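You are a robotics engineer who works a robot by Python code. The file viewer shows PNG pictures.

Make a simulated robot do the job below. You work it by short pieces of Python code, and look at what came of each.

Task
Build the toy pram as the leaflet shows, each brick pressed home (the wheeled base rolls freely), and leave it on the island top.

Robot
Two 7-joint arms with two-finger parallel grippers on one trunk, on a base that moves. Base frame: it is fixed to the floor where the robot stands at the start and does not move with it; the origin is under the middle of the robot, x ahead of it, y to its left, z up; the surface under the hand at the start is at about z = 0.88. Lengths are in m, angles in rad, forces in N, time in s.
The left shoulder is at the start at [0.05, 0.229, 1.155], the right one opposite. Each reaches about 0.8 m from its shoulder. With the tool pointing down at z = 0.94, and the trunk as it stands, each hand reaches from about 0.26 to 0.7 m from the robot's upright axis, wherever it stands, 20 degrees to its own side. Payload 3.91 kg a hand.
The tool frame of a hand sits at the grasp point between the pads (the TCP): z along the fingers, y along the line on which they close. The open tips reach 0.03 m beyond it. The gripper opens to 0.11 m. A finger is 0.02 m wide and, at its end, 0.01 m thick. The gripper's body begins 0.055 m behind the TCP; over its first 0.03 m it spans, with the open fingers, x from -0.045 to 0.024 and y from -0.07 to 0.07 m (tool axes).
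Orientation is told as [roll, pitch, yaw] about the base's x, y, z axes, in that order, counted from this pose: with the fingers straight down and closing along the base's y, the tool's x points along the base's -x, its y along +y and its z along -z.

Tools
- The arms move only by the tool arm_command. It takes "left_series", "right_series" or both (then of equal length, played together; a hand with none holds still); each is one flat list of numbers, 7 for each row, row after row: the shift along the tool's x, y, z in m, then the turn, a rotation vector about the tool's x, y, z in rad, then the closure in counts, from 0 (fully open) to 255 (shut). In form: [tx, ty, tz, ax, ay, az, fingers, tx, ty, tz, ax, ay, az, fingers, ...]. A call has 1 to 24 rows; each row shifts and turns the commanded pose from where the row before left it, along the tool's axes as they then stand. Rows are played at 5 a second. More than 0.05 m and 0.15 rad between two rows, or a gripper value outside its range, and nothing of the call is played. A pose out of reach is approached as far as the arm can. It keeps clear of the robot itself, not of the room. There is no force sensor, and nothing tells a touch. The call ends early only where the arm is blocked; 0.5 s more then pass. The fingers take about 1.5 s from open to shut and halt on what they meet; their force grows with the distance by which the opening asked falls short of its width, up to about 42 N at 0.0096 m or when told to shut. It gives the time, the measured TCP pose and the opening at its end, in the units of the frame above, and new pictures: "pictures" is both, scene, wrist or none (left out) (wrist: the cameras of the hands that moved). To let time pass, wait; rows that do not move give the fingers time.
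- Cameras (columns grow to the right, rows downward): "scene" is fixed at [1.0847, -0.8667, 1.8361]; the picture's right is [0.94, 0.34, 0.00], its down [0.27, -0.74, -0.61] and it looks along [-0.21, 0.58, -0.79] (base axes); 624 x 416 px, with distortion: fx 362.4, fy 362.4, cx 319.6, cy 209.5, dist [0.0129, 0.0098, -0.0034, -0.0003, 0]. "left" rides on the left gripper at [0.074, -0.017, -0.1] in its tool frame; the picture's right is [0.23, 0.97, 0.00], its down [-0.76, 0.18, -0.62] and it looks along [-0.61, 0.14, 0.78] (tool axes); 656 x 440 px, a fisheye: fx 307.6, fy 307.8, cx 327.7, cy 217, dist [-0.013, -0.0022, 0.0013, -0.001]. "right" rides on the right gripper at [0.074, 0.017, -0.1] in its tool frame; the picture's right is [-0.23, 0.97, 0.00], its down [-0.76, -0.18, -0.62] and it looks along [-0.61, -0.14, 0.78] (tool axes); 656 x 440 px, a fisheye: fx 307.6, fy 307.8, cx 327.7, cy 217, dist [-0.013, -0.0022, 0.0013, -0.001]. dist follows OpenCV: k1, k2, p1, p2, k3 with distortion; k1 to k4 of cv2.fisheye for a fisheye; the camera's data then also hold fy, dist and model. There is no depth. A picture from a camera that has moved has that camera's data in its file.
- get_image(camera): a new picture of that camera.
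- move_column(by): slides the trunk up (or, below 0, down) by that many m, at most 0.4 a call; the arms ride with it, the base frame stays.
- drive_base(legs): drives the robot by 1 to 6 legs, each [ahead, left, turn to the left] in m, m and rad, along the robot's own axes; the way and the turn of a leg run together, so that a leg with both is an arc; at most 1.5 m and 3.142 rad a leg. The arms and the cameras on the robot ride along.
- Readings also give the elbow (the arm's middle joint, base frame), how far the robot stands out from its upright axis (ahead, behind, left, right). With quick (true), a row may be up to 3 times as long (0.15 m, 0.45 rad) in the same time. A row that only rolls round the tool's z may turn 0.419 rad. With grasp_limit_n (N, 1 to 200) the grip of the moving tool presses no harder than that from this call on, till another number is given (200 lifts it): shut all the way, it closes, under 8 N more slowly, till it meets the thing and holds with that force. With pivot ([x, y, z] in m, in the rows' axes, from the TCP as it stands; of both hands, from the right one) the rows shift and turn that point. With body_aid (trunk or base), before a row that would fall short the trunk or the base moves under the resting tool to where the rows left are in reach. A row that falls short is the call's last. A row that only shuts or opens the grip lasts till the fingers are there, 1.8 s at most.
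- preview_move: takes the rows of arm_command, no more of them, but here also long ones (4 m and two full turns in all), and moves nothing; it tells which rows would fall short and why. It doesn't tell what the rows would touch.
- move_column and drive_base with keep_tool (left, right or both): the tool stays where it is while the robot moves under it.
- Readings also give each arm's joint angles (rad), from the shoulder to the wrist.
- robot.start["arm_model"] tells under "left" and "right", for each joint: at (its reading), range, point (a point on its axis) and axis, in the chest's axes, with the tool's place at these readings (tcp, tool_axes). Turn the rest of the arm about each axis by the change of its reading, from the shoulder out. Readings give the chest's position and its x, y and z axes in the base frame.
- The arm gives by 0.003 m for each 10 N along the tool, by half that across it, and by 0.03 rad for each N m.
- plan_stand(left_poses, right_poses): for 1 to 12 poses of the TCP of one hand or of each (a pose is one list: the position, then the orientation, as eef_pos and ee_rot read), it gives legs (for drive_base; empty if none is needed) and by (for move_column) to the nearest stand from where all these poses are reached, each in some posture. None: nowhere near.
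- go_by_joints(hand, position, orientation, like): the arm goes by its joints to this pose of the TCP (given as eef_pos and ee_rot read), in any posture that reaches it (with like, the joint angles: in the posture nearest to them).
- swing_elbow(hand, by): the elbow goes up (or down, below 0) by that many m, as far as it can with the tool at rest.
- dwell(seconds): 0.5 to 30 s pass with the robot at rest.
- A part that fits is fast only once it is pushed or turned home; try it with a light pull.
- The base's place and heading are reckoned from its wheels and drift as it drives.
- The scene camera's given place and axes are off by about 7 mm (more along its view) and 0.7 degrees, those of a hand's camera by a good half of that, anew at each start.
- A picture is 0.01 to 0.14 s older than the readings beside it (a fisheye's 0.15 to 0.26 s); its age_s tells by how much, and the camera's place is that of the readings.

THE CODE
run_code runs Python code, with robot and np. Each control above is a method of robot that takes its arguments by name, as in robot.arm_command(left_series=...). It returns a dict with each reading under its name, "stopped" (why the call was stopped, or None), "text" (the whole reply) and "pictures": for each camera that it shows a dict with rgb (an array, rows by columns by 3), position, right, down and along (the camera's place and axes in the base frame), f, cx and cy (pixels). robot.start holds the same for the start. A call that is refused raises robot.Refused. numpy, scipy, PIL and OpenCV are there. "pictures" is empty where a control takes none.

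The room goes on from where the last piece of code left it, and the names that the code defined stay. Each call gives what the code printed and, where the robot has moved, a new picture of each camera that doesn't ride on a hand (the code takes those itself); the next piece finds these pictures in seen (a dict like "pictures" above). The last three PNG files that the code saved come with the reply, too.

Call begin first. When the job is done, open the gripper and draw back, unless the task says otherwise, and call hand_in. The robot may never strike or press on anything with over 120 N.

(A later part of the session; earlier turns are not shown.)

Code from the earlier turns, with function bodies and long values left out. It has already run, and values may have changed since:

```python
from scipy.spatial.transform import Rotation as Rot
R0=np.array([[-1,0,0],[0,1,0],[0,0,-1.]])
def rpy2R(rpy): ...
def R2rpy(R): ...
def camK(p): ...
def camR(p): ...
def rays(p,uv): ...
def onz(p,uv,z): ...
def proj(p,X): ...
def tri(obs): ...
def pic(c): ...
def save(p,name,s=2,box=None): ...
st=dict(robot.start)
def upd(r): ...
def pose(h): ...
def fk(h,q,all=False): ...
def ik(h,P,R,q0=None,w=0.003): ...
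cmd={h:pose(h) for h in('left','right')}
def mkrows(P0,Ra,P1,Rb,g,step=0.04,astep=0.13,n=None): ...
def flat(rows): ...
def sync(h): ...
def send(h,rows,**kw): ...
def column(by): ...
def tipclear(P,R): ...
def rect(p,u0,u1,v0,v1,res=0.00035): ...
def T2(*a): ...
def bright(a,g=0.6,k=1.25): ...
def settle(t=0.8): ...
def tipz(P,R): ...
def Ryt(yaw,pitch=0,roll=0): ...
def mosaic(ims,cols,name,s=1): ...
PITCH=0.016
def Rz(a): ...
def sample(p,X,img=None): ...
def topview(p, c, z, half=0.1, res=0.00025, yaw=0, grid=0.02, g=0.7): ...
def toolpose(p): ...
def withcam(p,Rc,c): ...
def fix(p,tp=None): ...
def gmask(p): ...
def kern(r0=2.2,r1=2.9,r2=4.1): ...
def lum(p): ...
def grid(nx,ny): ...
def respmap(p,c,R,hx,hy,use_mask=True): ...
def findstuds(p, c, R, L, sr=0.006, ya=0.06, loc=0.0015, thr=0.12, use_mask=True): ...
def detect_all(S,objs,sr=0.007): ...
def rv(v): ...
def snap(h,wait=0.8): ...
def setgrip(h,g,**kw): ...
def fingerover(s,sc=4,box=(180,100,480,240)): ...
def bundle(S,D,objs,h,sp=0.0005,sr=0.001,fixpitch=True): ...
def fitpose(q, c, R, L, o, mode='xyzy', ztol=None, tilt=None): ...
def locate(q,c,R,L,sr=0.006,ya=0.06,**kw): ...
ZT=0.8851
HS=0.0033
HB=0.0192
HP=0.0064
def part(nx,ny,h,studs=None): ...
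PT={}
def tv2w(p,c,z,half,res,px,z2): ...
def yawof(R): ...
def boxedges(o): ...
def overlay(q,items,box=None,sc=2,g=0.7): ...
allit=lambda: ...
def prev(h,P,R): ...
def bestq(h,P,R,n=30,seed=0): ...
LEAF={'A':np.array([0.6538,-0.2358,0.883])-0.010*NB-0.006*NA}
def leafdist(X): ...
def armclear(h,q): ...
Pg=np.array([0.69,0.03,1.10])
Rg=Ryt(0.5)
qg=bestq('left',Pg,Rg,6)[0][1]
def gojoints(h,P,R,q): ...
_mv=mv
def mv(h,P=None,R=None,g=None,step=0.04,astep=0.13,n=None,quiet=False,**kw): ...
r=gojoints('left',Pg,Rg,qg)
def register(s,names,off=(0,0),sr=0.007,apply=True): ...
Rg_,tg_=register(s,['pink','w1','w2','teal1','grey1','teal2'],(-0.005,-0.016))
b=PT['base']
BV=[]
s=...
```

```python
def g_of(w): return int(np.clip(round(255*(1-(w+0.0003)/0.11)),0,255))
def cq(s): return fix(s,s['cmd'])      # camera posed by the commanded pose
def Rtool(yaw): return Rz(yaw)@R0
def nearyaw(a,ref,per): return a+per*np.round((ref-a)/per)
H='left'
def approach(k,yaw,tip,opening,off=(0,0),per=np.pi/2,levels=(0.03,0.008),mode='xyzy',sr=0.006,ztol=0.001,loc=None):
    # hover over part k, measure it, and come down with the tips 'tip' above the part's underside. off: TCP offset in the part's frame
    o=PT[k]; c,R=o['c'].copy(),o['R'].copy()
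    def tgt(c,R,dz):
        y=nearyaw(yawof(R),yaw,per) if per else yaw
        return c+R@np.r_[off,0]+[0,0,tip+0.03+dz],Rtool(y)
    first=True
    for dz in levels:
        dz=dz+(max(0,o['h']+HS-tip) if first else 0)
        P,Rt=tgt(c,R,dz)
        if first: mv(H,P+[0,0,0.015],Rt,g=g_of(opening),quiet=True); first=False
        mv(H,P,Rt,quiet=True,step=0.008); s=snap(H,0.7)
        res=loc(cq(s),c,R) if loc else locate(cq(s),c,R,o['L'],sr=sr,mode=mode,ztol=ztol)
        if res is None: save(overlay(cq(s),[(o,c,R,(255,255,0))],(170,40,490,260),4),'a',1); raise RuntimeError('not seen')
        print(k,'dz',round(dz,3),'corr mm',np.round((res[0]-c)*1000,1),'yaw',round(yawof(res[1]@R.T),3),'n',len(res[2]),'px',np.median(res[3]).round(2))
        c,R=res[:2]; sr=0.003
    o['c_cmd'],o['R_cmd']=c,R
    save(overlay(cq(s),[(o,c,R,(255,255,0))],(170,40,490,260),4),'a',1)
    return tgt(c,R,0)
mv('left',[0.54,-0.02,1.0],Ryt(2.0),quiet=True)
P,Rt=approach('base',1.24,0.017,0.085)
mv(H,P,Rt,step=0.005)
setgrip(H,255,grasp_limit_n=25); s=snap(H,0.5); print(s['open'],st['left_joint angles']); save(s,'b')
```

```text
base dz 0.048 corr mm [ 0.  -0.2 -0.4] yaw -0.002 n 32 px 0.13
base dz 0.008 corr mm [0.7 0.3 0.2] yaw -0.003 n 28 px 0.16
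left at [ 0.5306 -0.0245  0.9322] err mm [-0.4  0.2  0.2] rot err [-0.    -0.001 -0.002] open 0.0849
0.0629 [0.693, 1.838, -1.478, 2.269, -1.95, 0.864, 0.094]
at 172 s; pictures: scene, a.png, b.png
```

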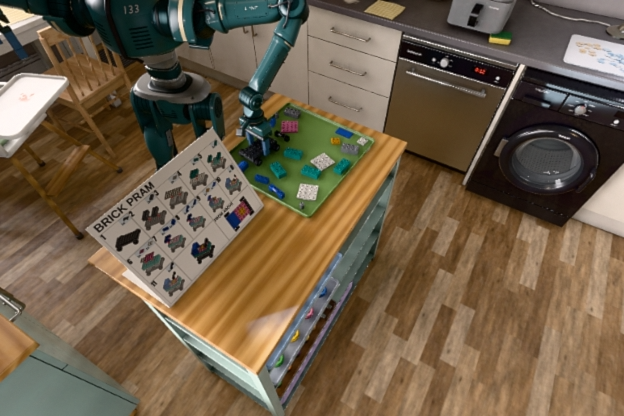

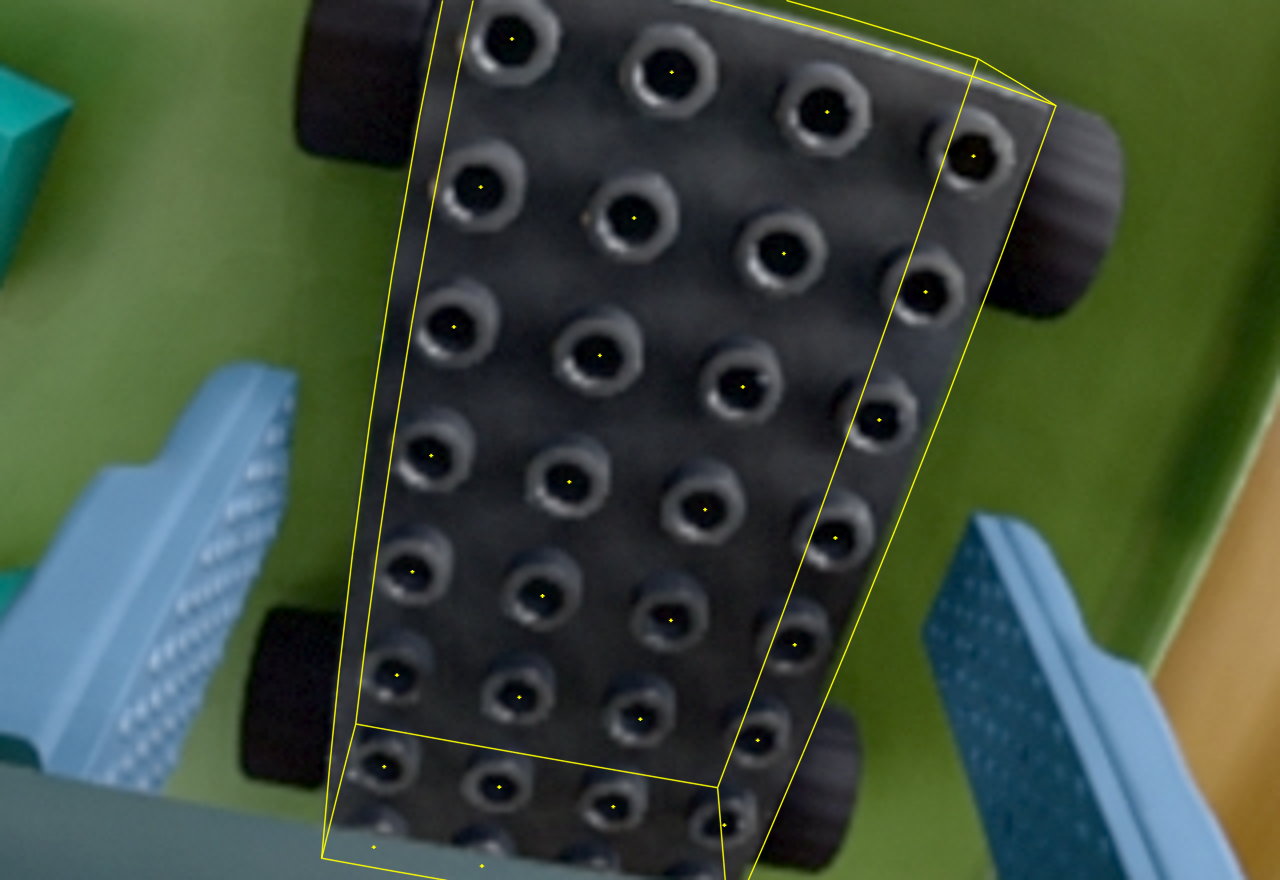

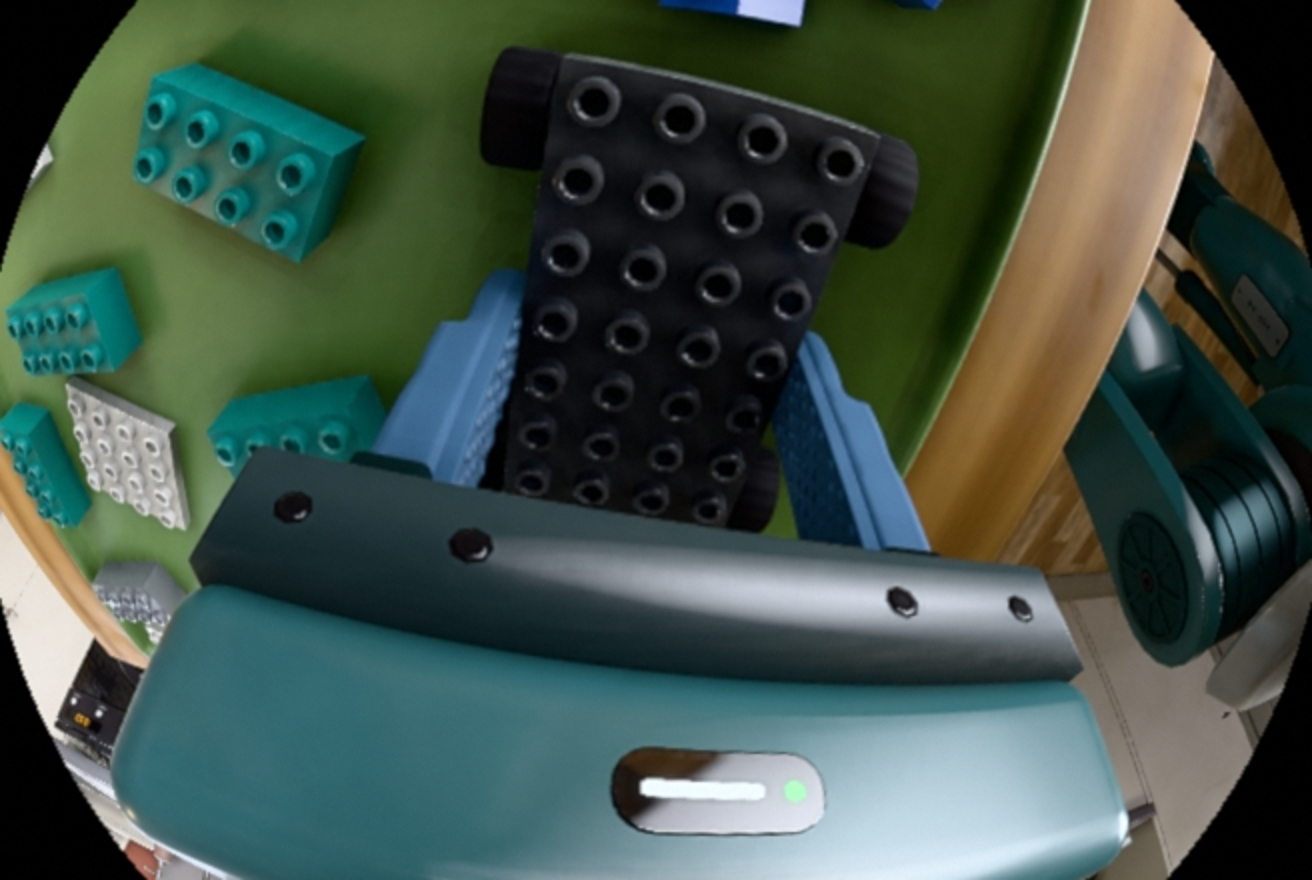

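```python
I3=np.eye(3)
def hq(s): return fix(s,(np.zeros(3),R0))     # camera in the 'upright hand' frame: origin TCP, z up
def inhand(s,k,c,R,mode='full',**kw):
    res=locate(hq(s),np.array(c,float),R,PT[k]['L'],mode=mode,**kw)
    if res: print('in hand',k,np.round(res[0]*1000,2),'rot',np.round(Rot.from_matrix(res[1]@R.T).as_rotvec(),4),len(res[2]),np.median(res[3]).round(2))
    return res
inhand(s,'base',(0,0,-0.047),I3)
mv(H,P+[0,0,0.05],step=0.015); s=snap(H); ih=inhand(s,'base',(0,0,-0.047),I3)
tgt=np.array([0.691,0.122,P[2]])
mv(H,tgt+[0,0,0.05],Rtool(1.37),step=0.025); s=snap(H); ih=inhand(s,'base',(0,0,-0.047),I3)
b['c']=np.array([0.691,0.122,ZT]);b['R']=Rz(1.37)
save(overlay(cq(s),allit(),(0,0,656,300)),'a',1); print(st['left_joint angles'])
```

```text
in hand base [ -0.47   0.28 -46.53] rot [-0.0027  0.0015  0.005 ] 21 0.08
left at [ 0.5287 -0.0245  0.9819] err mm [-2.3  0.2 -0.1] rot err [ 0.     0.001 -0.001] open 0.0629
in hand base [ -0.51   0.24 -46.45] rot [-0.003   0.0023  0.0052] 21 0.09
left at [0.6899 0.1219 0.9827] err mm [-1.1 -0.1  0.7] rot err [-0.002  0.002 -0.   ] open 0.0629
in hand base [ -0.49   0.21 -46.45] rot [-0.0026  0.003   0.005 ] 21 0.12
[0.855, 2.243, -1.733, 1.887, -1.285, 0.763, -0.873]
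at 177 s; pictures: scene, a.png
```

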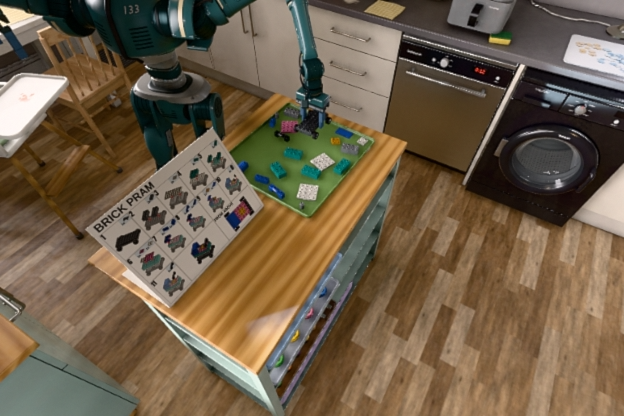

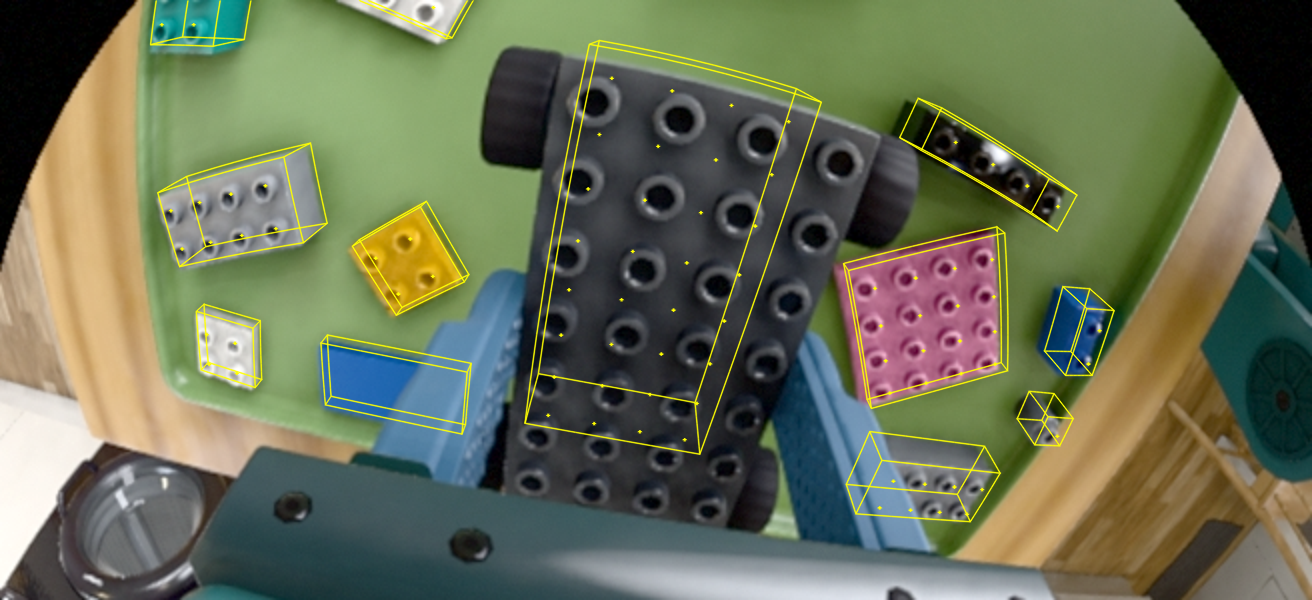

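```python
mv(H,[0.691,0.122,ZT+0.0465+0.008],step=0.015)
mv(H,[0.691,0.122,ZT+0.0465-0.0008],step=0.003)
setgrip(H,g_of(0.080))
mv(H,[0.691,0.122,ZT+0.0465+0.05],step=0.012)
for i in range(2):
    s=snap(H,1.0); res=locate(fix(s),b['c'],b['R'],b['L']); print(res[0],yawof(res[1]),len(res[2]))
b['c']=np.r_[res[0][:2],ZT];b['R']=res[1]
save(overlay(fix(s),allit(),(0,0,656,300)),'a',1)
```

```text
left at [0.6899 0.1217 0.9401] err mm [-1.1 -0.3  0.5] rot err [0.    0.002 0.   ] open 0.0629
left at [0.689  0.1209 0.9309] err mm [-2.  -1.1  0.1] rot err [0.    0.002 0.   ] open 0.0629
left at [0.6912 0.1235 0.9812] err mm [ 0.2  1.5 -0.4] rot err [0.    0.002 0.   ] open 0.0801
[0.689  0.1218 0.8843] 1.3741556492378315 32
[0.689  0.1218 0.8843] 1.374029135436308 32
at 183 s; pictures: scene, a.png
```

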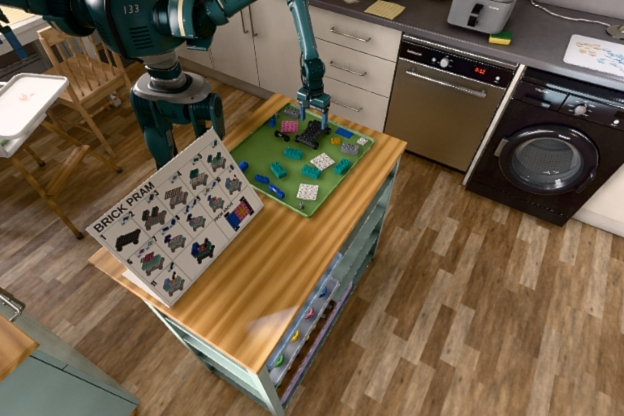

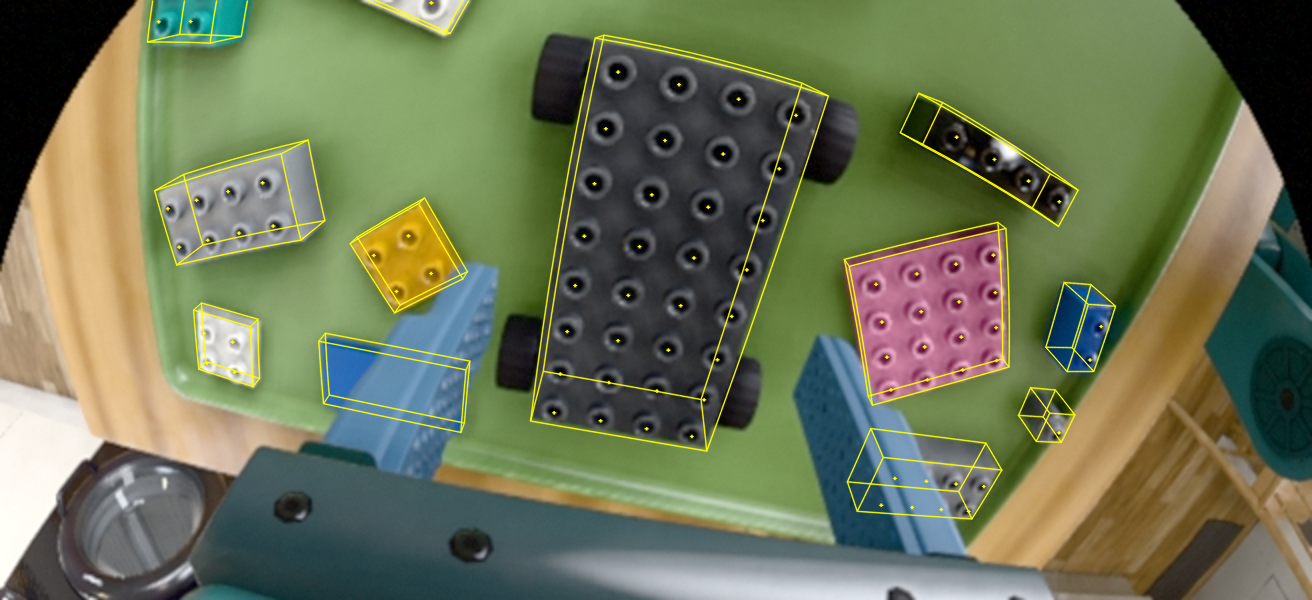

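```python
Z0=0.032; Z1=Z0+HB; Z2=Z1+HP; Z3=Z2+HB; Z4=Z3+HB; Z5=Z4+HB
def at(i,j,z): return np.array([(i-4)*PITCH,(j-2)*PITCH,z])   # i,j: centre, counted in studs from the hood end
ASM={'base':(np.zeros(3),0.0)}
def boxof(k,c,R,studs=True):
    o=PT[k]; return (c,R,np.array([-o['nx']*PITCH/2,-o['ny']*PITCH/2,0]),np.array([o['nx']*PITCH/2,o['ny']*PITCH/2,o['h']+(HS if studs and len(o['L']) else 0)]))
def hits(cam,X,box):
    c,R,lo,hi=box; a=(X-c)@R; b=(cam-c)@R; d=b-a; d[abs(d)<1e-9]=1e-9
    t0=(lo-a)/d;t1=(hi-a)/d; tn=np.minimum(t0,t1).max(1); tf=np.maximum(t0,t1).min(1)
    return (tn<tf)&(tf>1e-3)&(tn<1)
def pramstuds(cam,c,R,extra=(),skip=()):
    out=[]
    boxes=[boxof(k,c+R@p,R@Rz(y)) for k,(p,y) in ASM.items()]+list(extra)
    for k,(p,y) in ASM.items():
        if k in skip or not len(PT[k]['L']): continue
        L=PT[k]['L']@Rz(y).T+p; ok=np.ones(len(L),bool)
        for d in[(0,0),(.0045,0),(-.0045,0),(0,.0045),(0,-.0045)]:
            X=(L+[d[0],d[1],0.0003])@R.T+c
            for bx in boxes: ok&=~hits(cam,X,bx)
        out+=list(L[ok])
    return np.array(out).reshape(-1,3)
def locpram(q,c,R,extra=(),sr=0.005,skip=(),mode='xyzy',ztol=0.002,tilt=None):
    c0,R0_=c.copy(),R.copy()
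    for it in range(2):
        L=pramstuds(q['position'],c,R,extra,skip); uv=proj(q,L@R.T+c); m=gmask(q)
        ins=(uv[:,0]>3)&(uv[:,0]<652)&(uv[:,1]>3)&(uv[:,1]<436); L=L[ins];uv=uv[ins]; L=L[m[uv[:,1].astype(int),uv[:,0].astype(int)]>0]
        if not len(L): return None
        lv=np.round(L[:,2],4); levels=sorted(set(lv),key=lambda z:-(lv==z).sum()); O=[]
        for n_,z in enumerate(levels):
            idx=np.where(lv==z)[0]; wide=(it==0 and not O)
            o=findstuds(q,c,R,L[idx],sr=sr if wide else 0.0008,ya=0.03 if wide else 0)
            if len(o):
                o[:,0]=idx[o[:,0].astype(int)]; O.append(o)
                if wide: c,R,e=fitpose(q,c0,R0_,L,o,mode=mode,ztol=ztol,tilt=tilt)
        if not O: return None
        o=np.vstack(O); c,R,e=fitpose(q,c0,R0_,L,o,mode=mode,ztol=ztol,tilt=tilt)
        if (e>0.7).any() and (e<0.7).sum()>=4:
            o=o[e<0.7]; c,R,e=fitpose(q,c0,R0_,L,o,mode=mode,ztol=ztol,tilt=tilt)
    return c,R,o,e
def pramitems(c,R,col=(255,255,0)): return [(PT[k],c+R@p,R@Rz(y),col) for k,(p,y) in ASM.items()]
HELD={}
def grab(k,P,Rt,force=200,lift=0.05,name='b'):
    mv(H,P,Rt,step=0.004,quiet=True)
    setgrip(H,255,grasp_limit_n=force); print('opening',st[H+'_opening'])
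    mv(H,P+[0,0,0.01],Rt,step=0.005,quiet=True); mv(H,P+[0,0,lift],Rt,step=0.02,quiet=True)
    o=PT[k]; Rh=Rt@R0.T; c=Rh.T@(o['c_cmd']-P); R=Rz(np.round(yawof(Rh.T@o['R_cmd'])/(np.pi/2))*np.pi/2)
    s=snap(H,0.5); HELD.clear(); HELD.update(k=k,c=c,R=R)
    if len(o['L']):
        if len(o['L'])>=8: inhand(s,k,c,R,'full',sr=0.003)
        res=inhand(s,k,c,R,'xyzy',sr=0.003,ztol=0.0007)
        if res: HELD.update(c=res[0],R=res[1])
    print('opening',s['open'],'expected',np.round(c*1000,1))
    save(overlay(hq(s),[(o,HELD['c'],HELD['R'],(255,255,0))],(200,60,460,250),4),name,1)
    return s
o=PT['grey1']; print(o['c'],yawof(o['R']))
mv(H,[0.62,0.18,1.0],Rtool(1.45),quiet=True)
P,Rt=approach('grey1',1.45,0.007,0.074); print(st['left_joint angles'])
save(snap(H,0),'b')
```

```text
[0.5645 0.2234 0.8851] -0.11453983860844992
grey1 dz 0.045 corr mm [ 1.7 -0.4 -1.8] yaw -0.002 n 8 px 0.09
grey1 dz 0.008 corr mm [-0.9  2.5  2.5] yaw -0.0 n 8 px 0.19
[0.164, 2.114, -1.955, 2.168, -1.253, -0.175, -0.785]
at 188 s; pictures: scene, a.png, b.png
```

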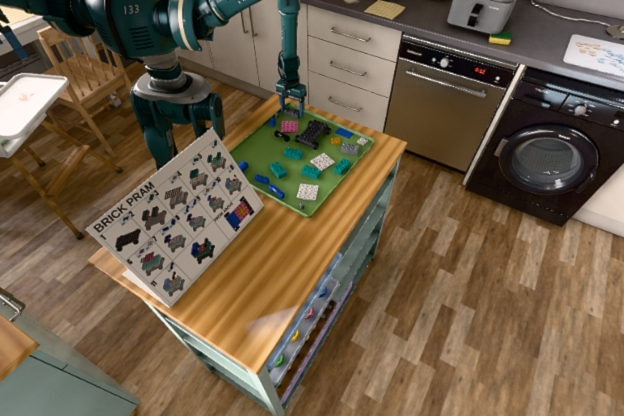

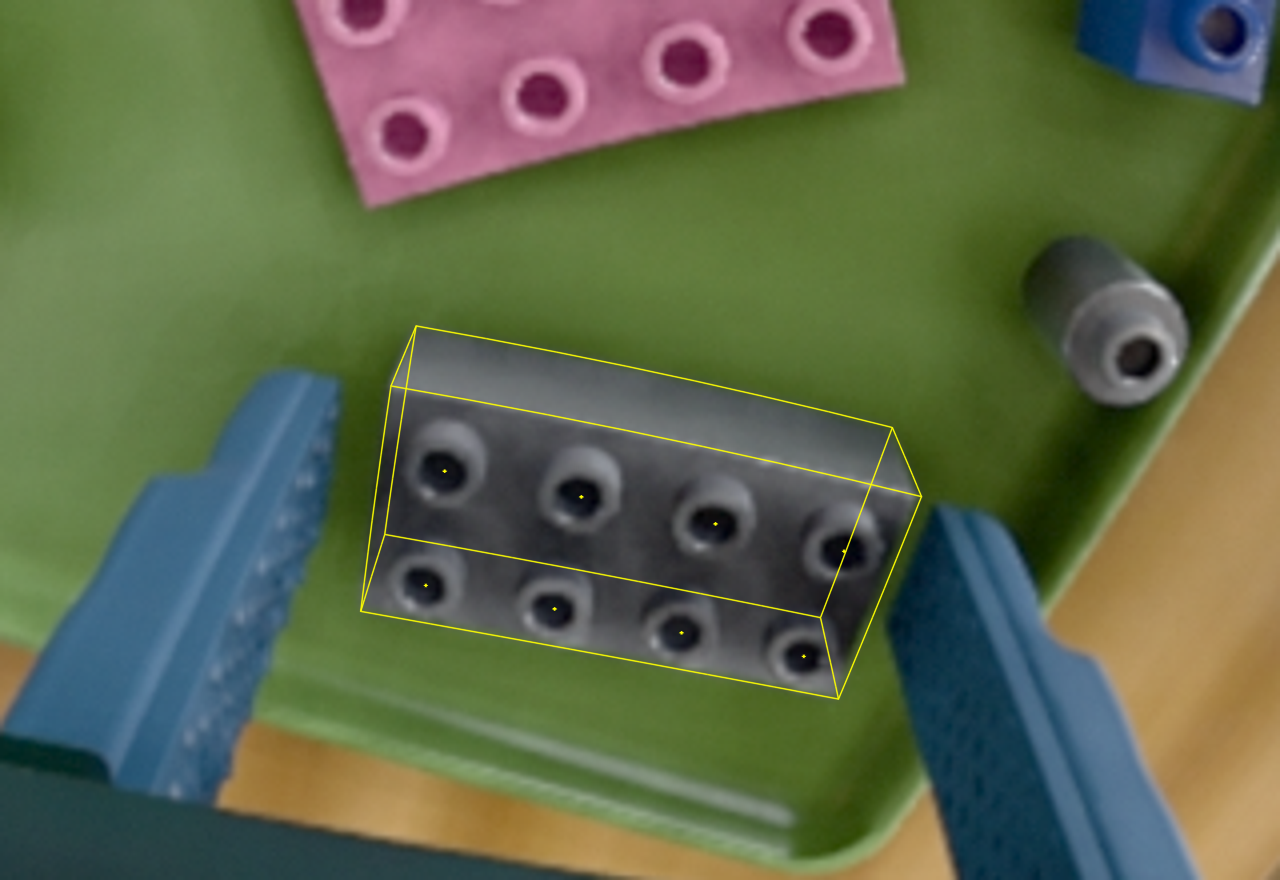

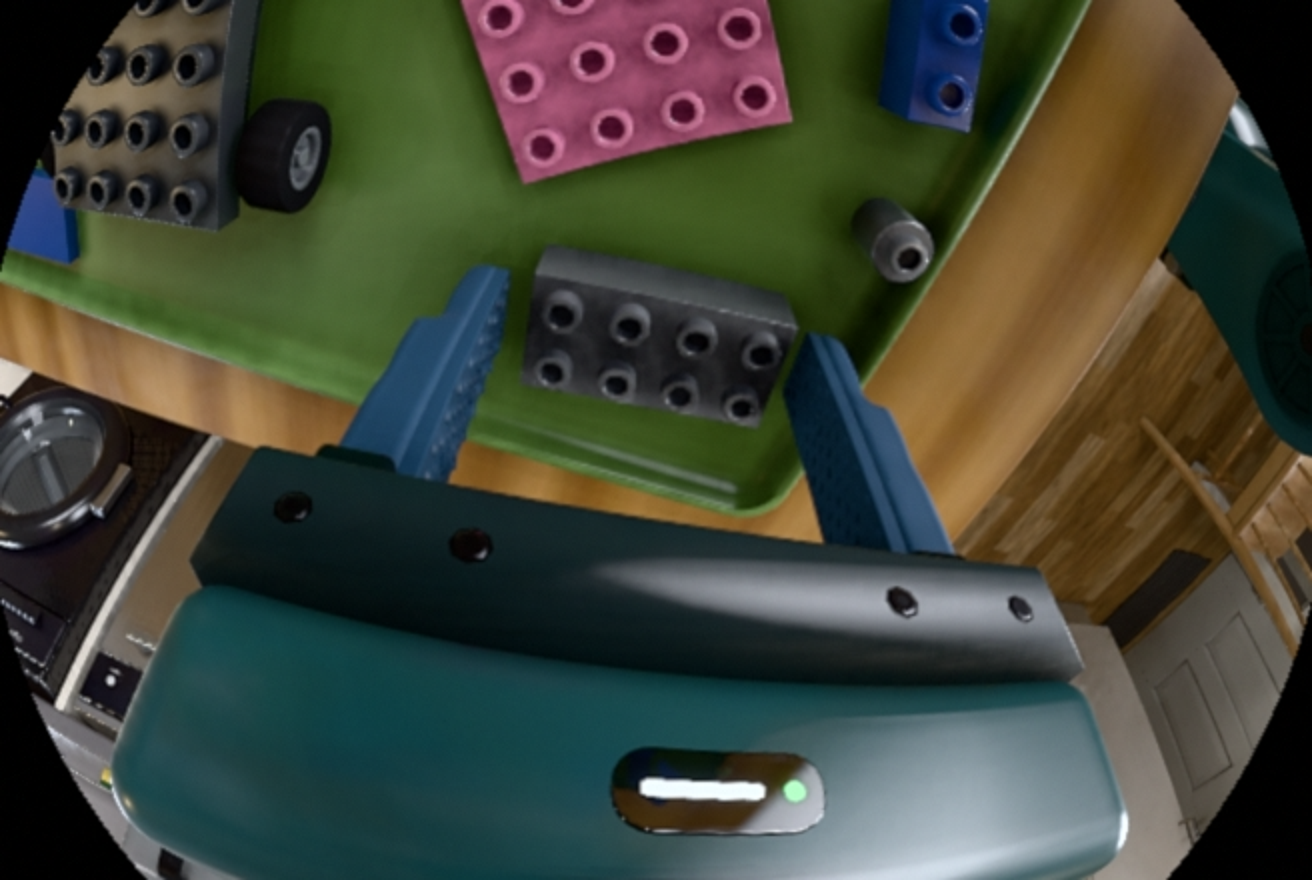

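```python
s=grab('grey1',P,Rt)
```

```text
opening 0.0623
in hand grey1 [ -1.31   0.29 -37.24] rot [-0.0045 -0.0122 -0.0038] 6 0.07
in hand grey1 [ -1.7    0.38 -37.05] rot [-0.    -0.    -0.002] 6 0.12
opening 0.0623 expected [  0.   0. -37.]
at 193 s; pictures: scene, b.png
```

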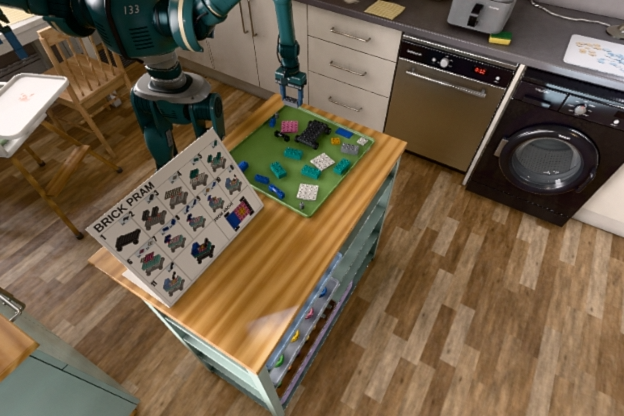

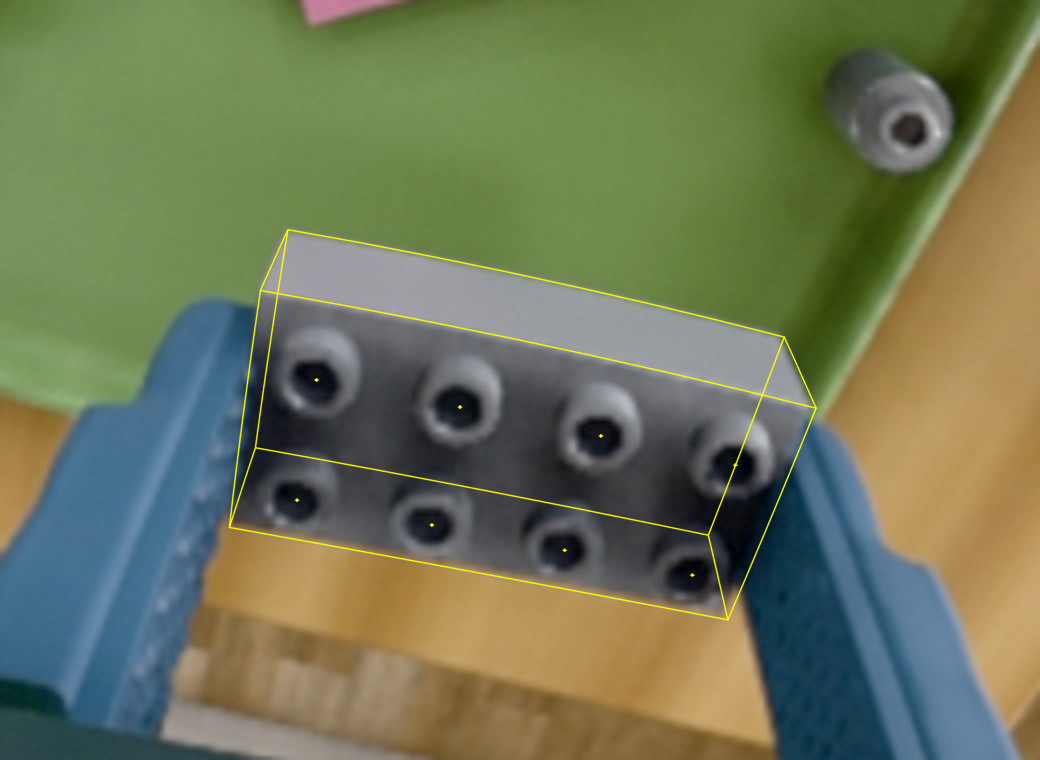

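```python
PR={'c':b['c'].copy(),'R':b['R'].copy()}
def heldworld(P,Rt):
    Rh=Rt@R0.T; return P+Rh@HELD['c'],Rh@HELD['R']
def toolfor(pos,yaw,c,R,dz):
    y=yawof(R)+yaw-yawof(HELD['R']); Rh=Rz(y)
    return c+R@pos-Rh@HELD['c']+[0,0,dz],Rh@R0
def measure(s,pos,yaw,sr=0.004,reheld=False,skip=(),quiet=False,**kw):
    k=HELD['k']
    if reheld and len(PT[k]['L']):
        res=locate(hq(s),HELD['c'],HELD['R'],PT[k]['L'],mode='xyzy',sr=0.003,ya=0.03,ztol=0.0015 if len(PT[k]['L'])>2 else 0.0002)
        if res:
            s['slip']=(res[0]-HELD['c']); s['nh']=len(res[2])
            if reheld=='use': HELD.update(c=res[0],R=res[1])
    cw,Rw=heldworld(*s['cmd']); q=cq(s)
    res=locpram(q,PR['c'],PR['R'],[boxof(k,cw,Rw)],sr=sr,skip=skip,**kw)
    if res is None: save(s,'a'); raise RuntimeError('pram not seen')
    PR.update(c=res[0],R=res[1])
    e=res[1].T@(cw-res[0])-pos; ey=(yawof(res[1].T@Rw)-yaw+np.pi)%(2*np.pi)-np.pi
    if not quiet: print('err i,j,z mm',np.round(e*1000,2),'yaw',round(ey,4),'n',len(res[2]),'px',np.median(res[3]).round(2),'pram',np.round(res[0]*1000,1),round(yawof(res[1]),3),('slip %s n %d'%(np.round(s['slip']*1000,2),s['nh']) if 'slip' in s else ''))
    return e,ey
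def showplace(s,name='a',box=(150,0,510,260),sc=3.5):
    cw,Rw=heldworld(*s['cmd'])
    save(overlay(cq(s),pramitems(PR['c'],PR['R'])+[(PT[HELD['k']],cw,Rw,(255,0,0))],box,sc),name,1)
def align(pos,yaw,high=0.03,low=0.0065,tol=0.00025,tries=5,skip=()):
    P,Rt=toolfor(pos,yaw,PR['c'],PR['R'],high+0.015)
    P0=cmd[H][0]
    if P0[2]<P[2]-0.002 and np.linalg.norm((P0-P)[:2])>0.01: mv(H,np.r_[P0[:2],P[2]],quiet=True,step=0.025)
    mv(H,P,Rt,quiet=True,step=0.03)
    mv(H,*toolfor(pos,yaw,PR['c'],PR['R'],high),quiet=True,step=0.008); s=snap(H,0.7); measure(s,pos,yaw,0.006,reheld=True,skip=skip)
    mv(H,*toolfor(pos,yaw,PR['c'],PR['R'],low+0.008),quiet=True,step=0.006); s=snap(H,0.7); measure(s,pos,yaw,skip=skip)
    for t in range(tries):
        if t: mv(H,*toolfor(pos,yaw,PR['c'],PR['R'],low+0.007),quiet=True,step=0.007)
        mv(H,*toolfor(pos,yaw,PR['c'],PR['R'],low),quiet=True,step=0.002); s=snap(H,0.7); e,ey=measure(s,pos,yaw,0.003,skip=skip)
        if np.linalg.norm(e[:2])<tol and abs(ey)<0.006: break
    HELD.update(pos=pos,yaw=yaw,e=e); showplace(s); print(st[H+'_joint angles'])
    return s
s=align(at(6,2,Z0),-np.pi/2)
```

```text
err i,j,z mm [-0.25  2.2  30.46] yaw 0.0051 n 15 px 0.09 pram [691.  121.6 884.6] 1.369 slip [-0.12 -0.02  0.12] n 6
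err i,j,z mm [ 0.75 -0.31 13.74] yaw -0.0043 n 15 px 0.16 pram [690.7 120.9 885.4] 1.373 
err i,j,z mm [-0.65 -1.86  6.51] yaw -0.0044 n 15 px 0.11 pram [689.1 121.9 885.4] 1.378 
err i,j,z mm [0.55 0.9  6.  ] yaw 0.0038 n 15 px 0.15 pram [689.8 121.2 885.9] 1.374 
err i,j,z mm [ 0.54 -0.49  6.86] yaw 0.0049 n 15 px 0.1 pram [689.  120.8 885.5] 1.369 
err i,j,z mm [-0.77  0.26  6.83] yaw -0.0039 n 15 px 0.14 pram [689.6 121.5 885.2] 1.373 
err i,j,z mm [ 0.18 -0.17  5.11] yaw -0.0045 n 15 px 0.15 pram [689.5 121.3 886.6] 1.377 
[-0.604, 2.199, -1.33, 1.819, -2.19, -0.497, 0.485]
at 210 s; pictures: scene, a.png
```

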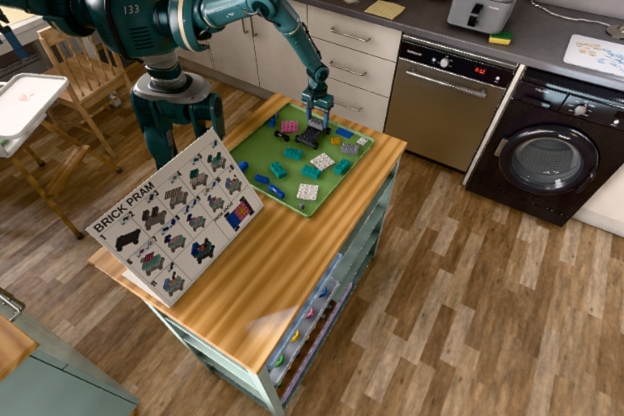

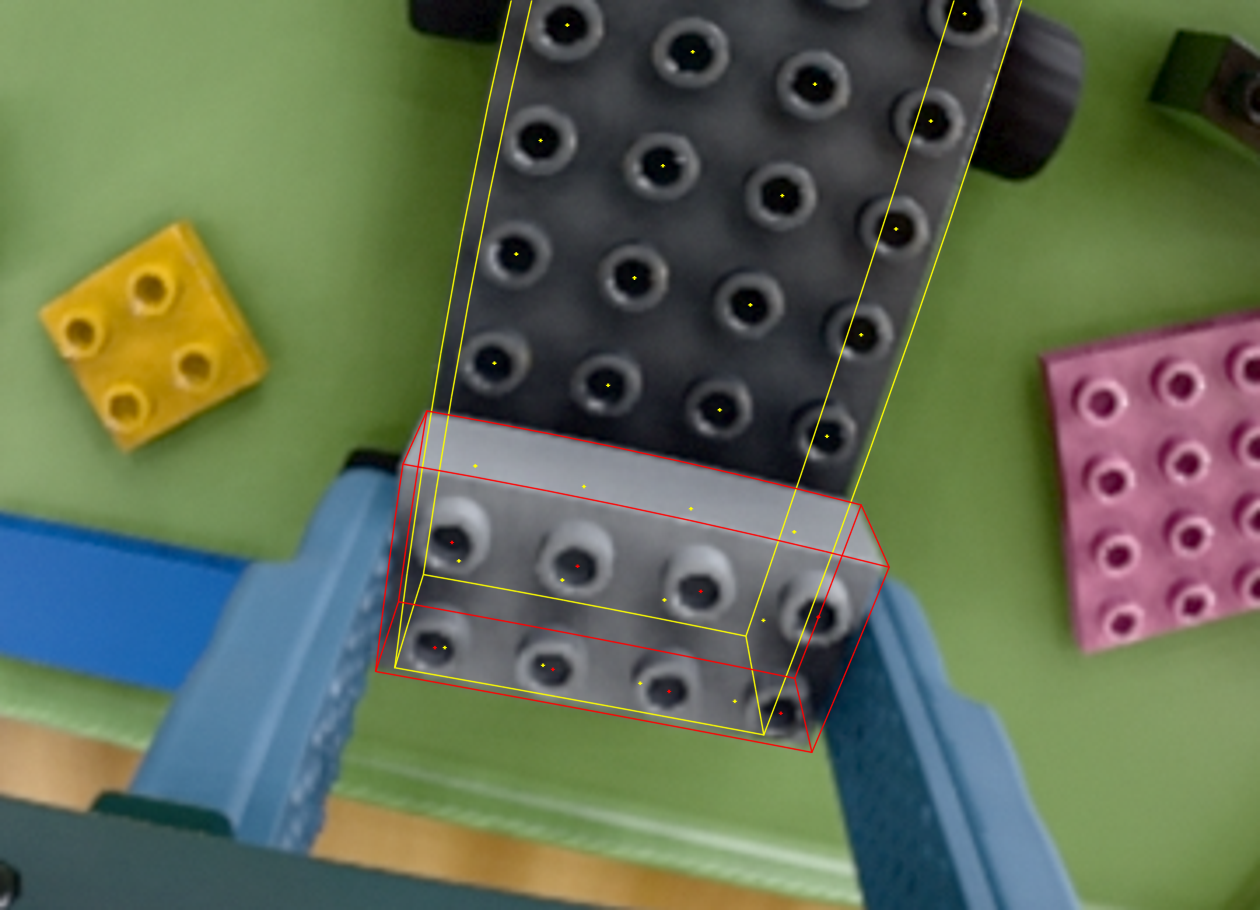

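```python
def press(levels,z0=None,reheld=True,skip=(),show='a'):
    pos,yaw=HELD['pos'],HELD['yaw']
    if z0 is not None: HELD['P0']=cmd[H][0].copy(); HELD['z0']=z0
    for z in levels:
        P=HELD['P0']+[0,0,z/1000-HELD['z0']]
        mv(H,P,quiet=True,step=0.0015); s=snap(H,0.5); print('cmd',z,end=': ')
        e,ey=measure(s,pos,yaw,0.003,reheld=reheld,skip=skip)
    if show: showplace(s,show)
    return s
s=press([3.5,2,0.5,-1,-3,-6],z0=HELD['e'][2])
```

```text
cmd 3.5: err i,j,z mm [ 0.19 -0.25  4.16] yaw -0.005 n 15 px 0.13 pram [689.5 121.3 885.9] 1.378 slip [-0.08 -0.02  0.07] n 6
cmd 2: err i,j,z mm [ 0.01 -0.01  3.49] yaw -0.0025 n 15 px 0.13 pram [689.6 121.5 885.1] 1.375 slip [-0.08 -0.01  0.07] n 6
cmd 0.5: err i,j,z mm [-0.    0.    3.25] yaw -0.0022 n 15 px 0.11 pram [689.7 121.5 883.8] 1.375 slip [-0.08 -0.01  0.07] n 6
cmd -1: err i,j,z mm [0.02 0.01 3.14] yaw -0.002 n 15 px 0.12 pram [689.7 121.5 882.5] 1.375 slip [-0.08 -0.01  0.06] n 6
cmd -3: err i,j,z mm [ 0.03 -0.01  2.84] yaw -0.0023 n 15 px 0.15 pram [689.6 121.4 880.7] 1.375 slip [-0.09 -0.02  0.08] n 6
cmd -6: err i,j,z mm [0.02 0.02 2.67] yaw -0.0019 n 15 px 0.17 pram [689.7 121.4 877.9] 1.375 slip [-0.09 -0.02  0.09] n 6
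at 216 s; pictures: scene, a.png
```

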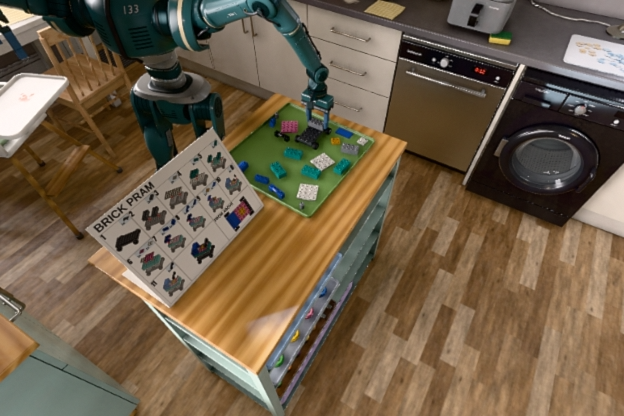

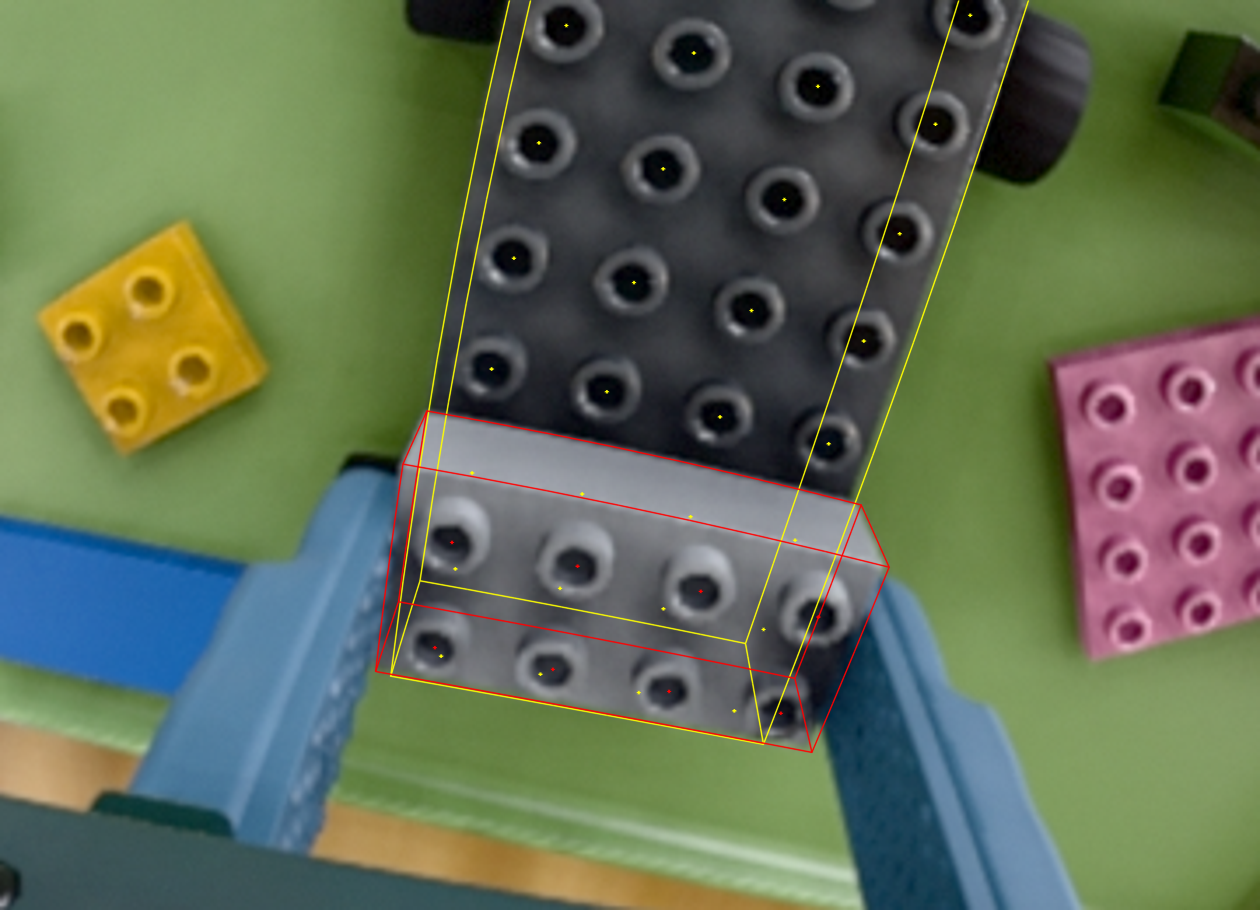

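```python
s=press([-8,-10,-12,-14])
```

```text
cmd -8: err i,j,z mm [0.05 0.06 0.46] yaw -0.0015 n 15 px 0.18 pram [689.7 121.4 878.1] 1.374 slip [-0.12 -0.02  0.14] n 6
cmd -10: err i,j,z mm [-0.    0.01  0.03] yaw -0.002 n 15 px 0.12 pram [689.7 121.5 876.6] 1.375 slip [-0.17 -0.02  0.24] n 6
cmd -12: err i,j,z mm [ 0.   -0.03 -0.02] yaw -0.0028 n 15 px 0.11 pram [689.6 121.5 874.6] 1.376 slip [-0.19 -0.03  0.28] n 6
cmd -14: err i,j,z mm [-0.01 -0.02 -0.04] yaw -0.0026 n 15 px 0.12 pram [689.6 121.5 872.6] 1.375 slip [-0.18 -0.04  0.27] n 6
at 221 s; pictures: scene, a.png
```

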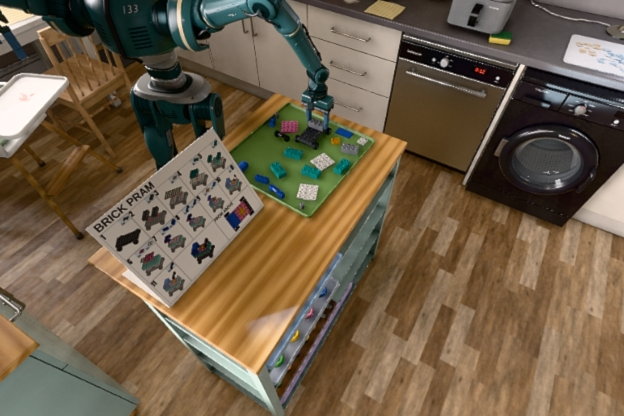

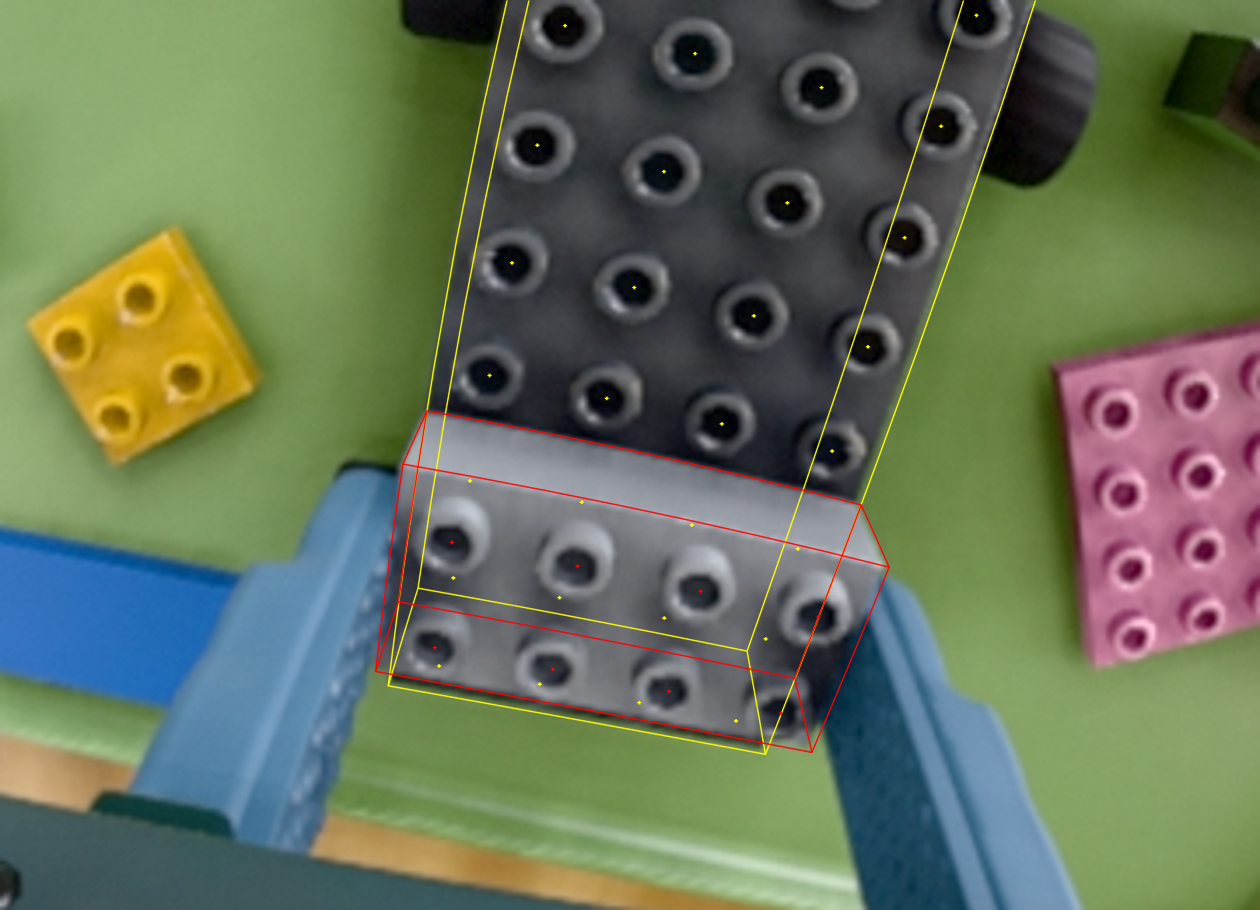

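```python
def release(extra=0.010,up=0.035,add=True):
    k=HELD['k']
    mv(H,HELD['P0']+[0,0,-0.001-HELD['z0']],quiet=True,step=0.004)
    setgrip(H,g_of(st[H+'_opening']+extra))
    mv(H,cmd[H][0]+[0,0,0.012],quiet=True,step=0.006); mv(H,cmd[H][0]+[0,0,up-0.012],quiet=True,step=0.015)
    if add: ASM[k]=(HELD['pos'].copy(),HELD['yaw'])
    PR['c'][2]=ZT
def check(ks,s=None,show='a',sr=0.005,ref_skip=None,box=(150,0,510,260)):
    s=s or snap(H,0.7); q=cq(s)
    res=locpram(q,PR['c'],PR['R'],sr=sr,mode='full',ztol=0.003,tilt=0.004)
    c,R=res[:2]; print('pram',np.round(c*1000,1),round(yawof(R),3),'tilt',np.round(R[2,:2],4),'n',len(res[2]),'px',np.median(res[3]).round(2),res[3].max().round(2))
    PR.update(c=c.copy(),R=Rz(yawof(R)))
    for k in ks:
        if not len(PT[k]['L']): continue
        r2=locpram(q,c,R,sr=0.001,skip=ref_skip or (k,),mode='full',ztol=0.003,tilt=0.004)
        r3=locpram(q,c,R,sr=0.003,skip=[n for n in ASM if n!=k],mode='xyzy',ztol=0.01)
        if r2 is None or r3 is None: print(k,'no data'); continue
        p=ASM[k][0]+[0,0,PT[k]['h']]; d=r2[1].T@(r3[0]+r3[1]@p-r2[0])-p
        print('  ',k,'off seat mm',np.round(d*1000,2),'yaw',round(yawof(r2[1].T@r3[1]),4),'n',len(r3[2]),'ref',len(r2[2]))
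    if show: save(overlay(q,pramitems(c,R),box,3.5),show,1)
    return s
release(); check(['grey1'])
mv(H,cmd[H][0]+Rz(1.374)@[-0.03,0,0.0],quiet=True); s=check(['grey1'],show='b')
```

```text
pram [689.7 120.2 886.6] 1.375 tilt [-0.0002  0.0035] n 23 px 0.11 0.26
   grey1 off seat mm [ 0.04 -0.07 -0.21] yaw -0.0032 n 8 ref 15
pram [689.5 117.8 886.7] 1.376 tilt [-0.0026  0.003 ] n 28 px 0.13 0.31
   grey1 off seat mm [-0.14 -0.13  0.5 ] yaw 0.0 n 8 ref 20
at 227 s; pictures: scene, a.png, b.png
```

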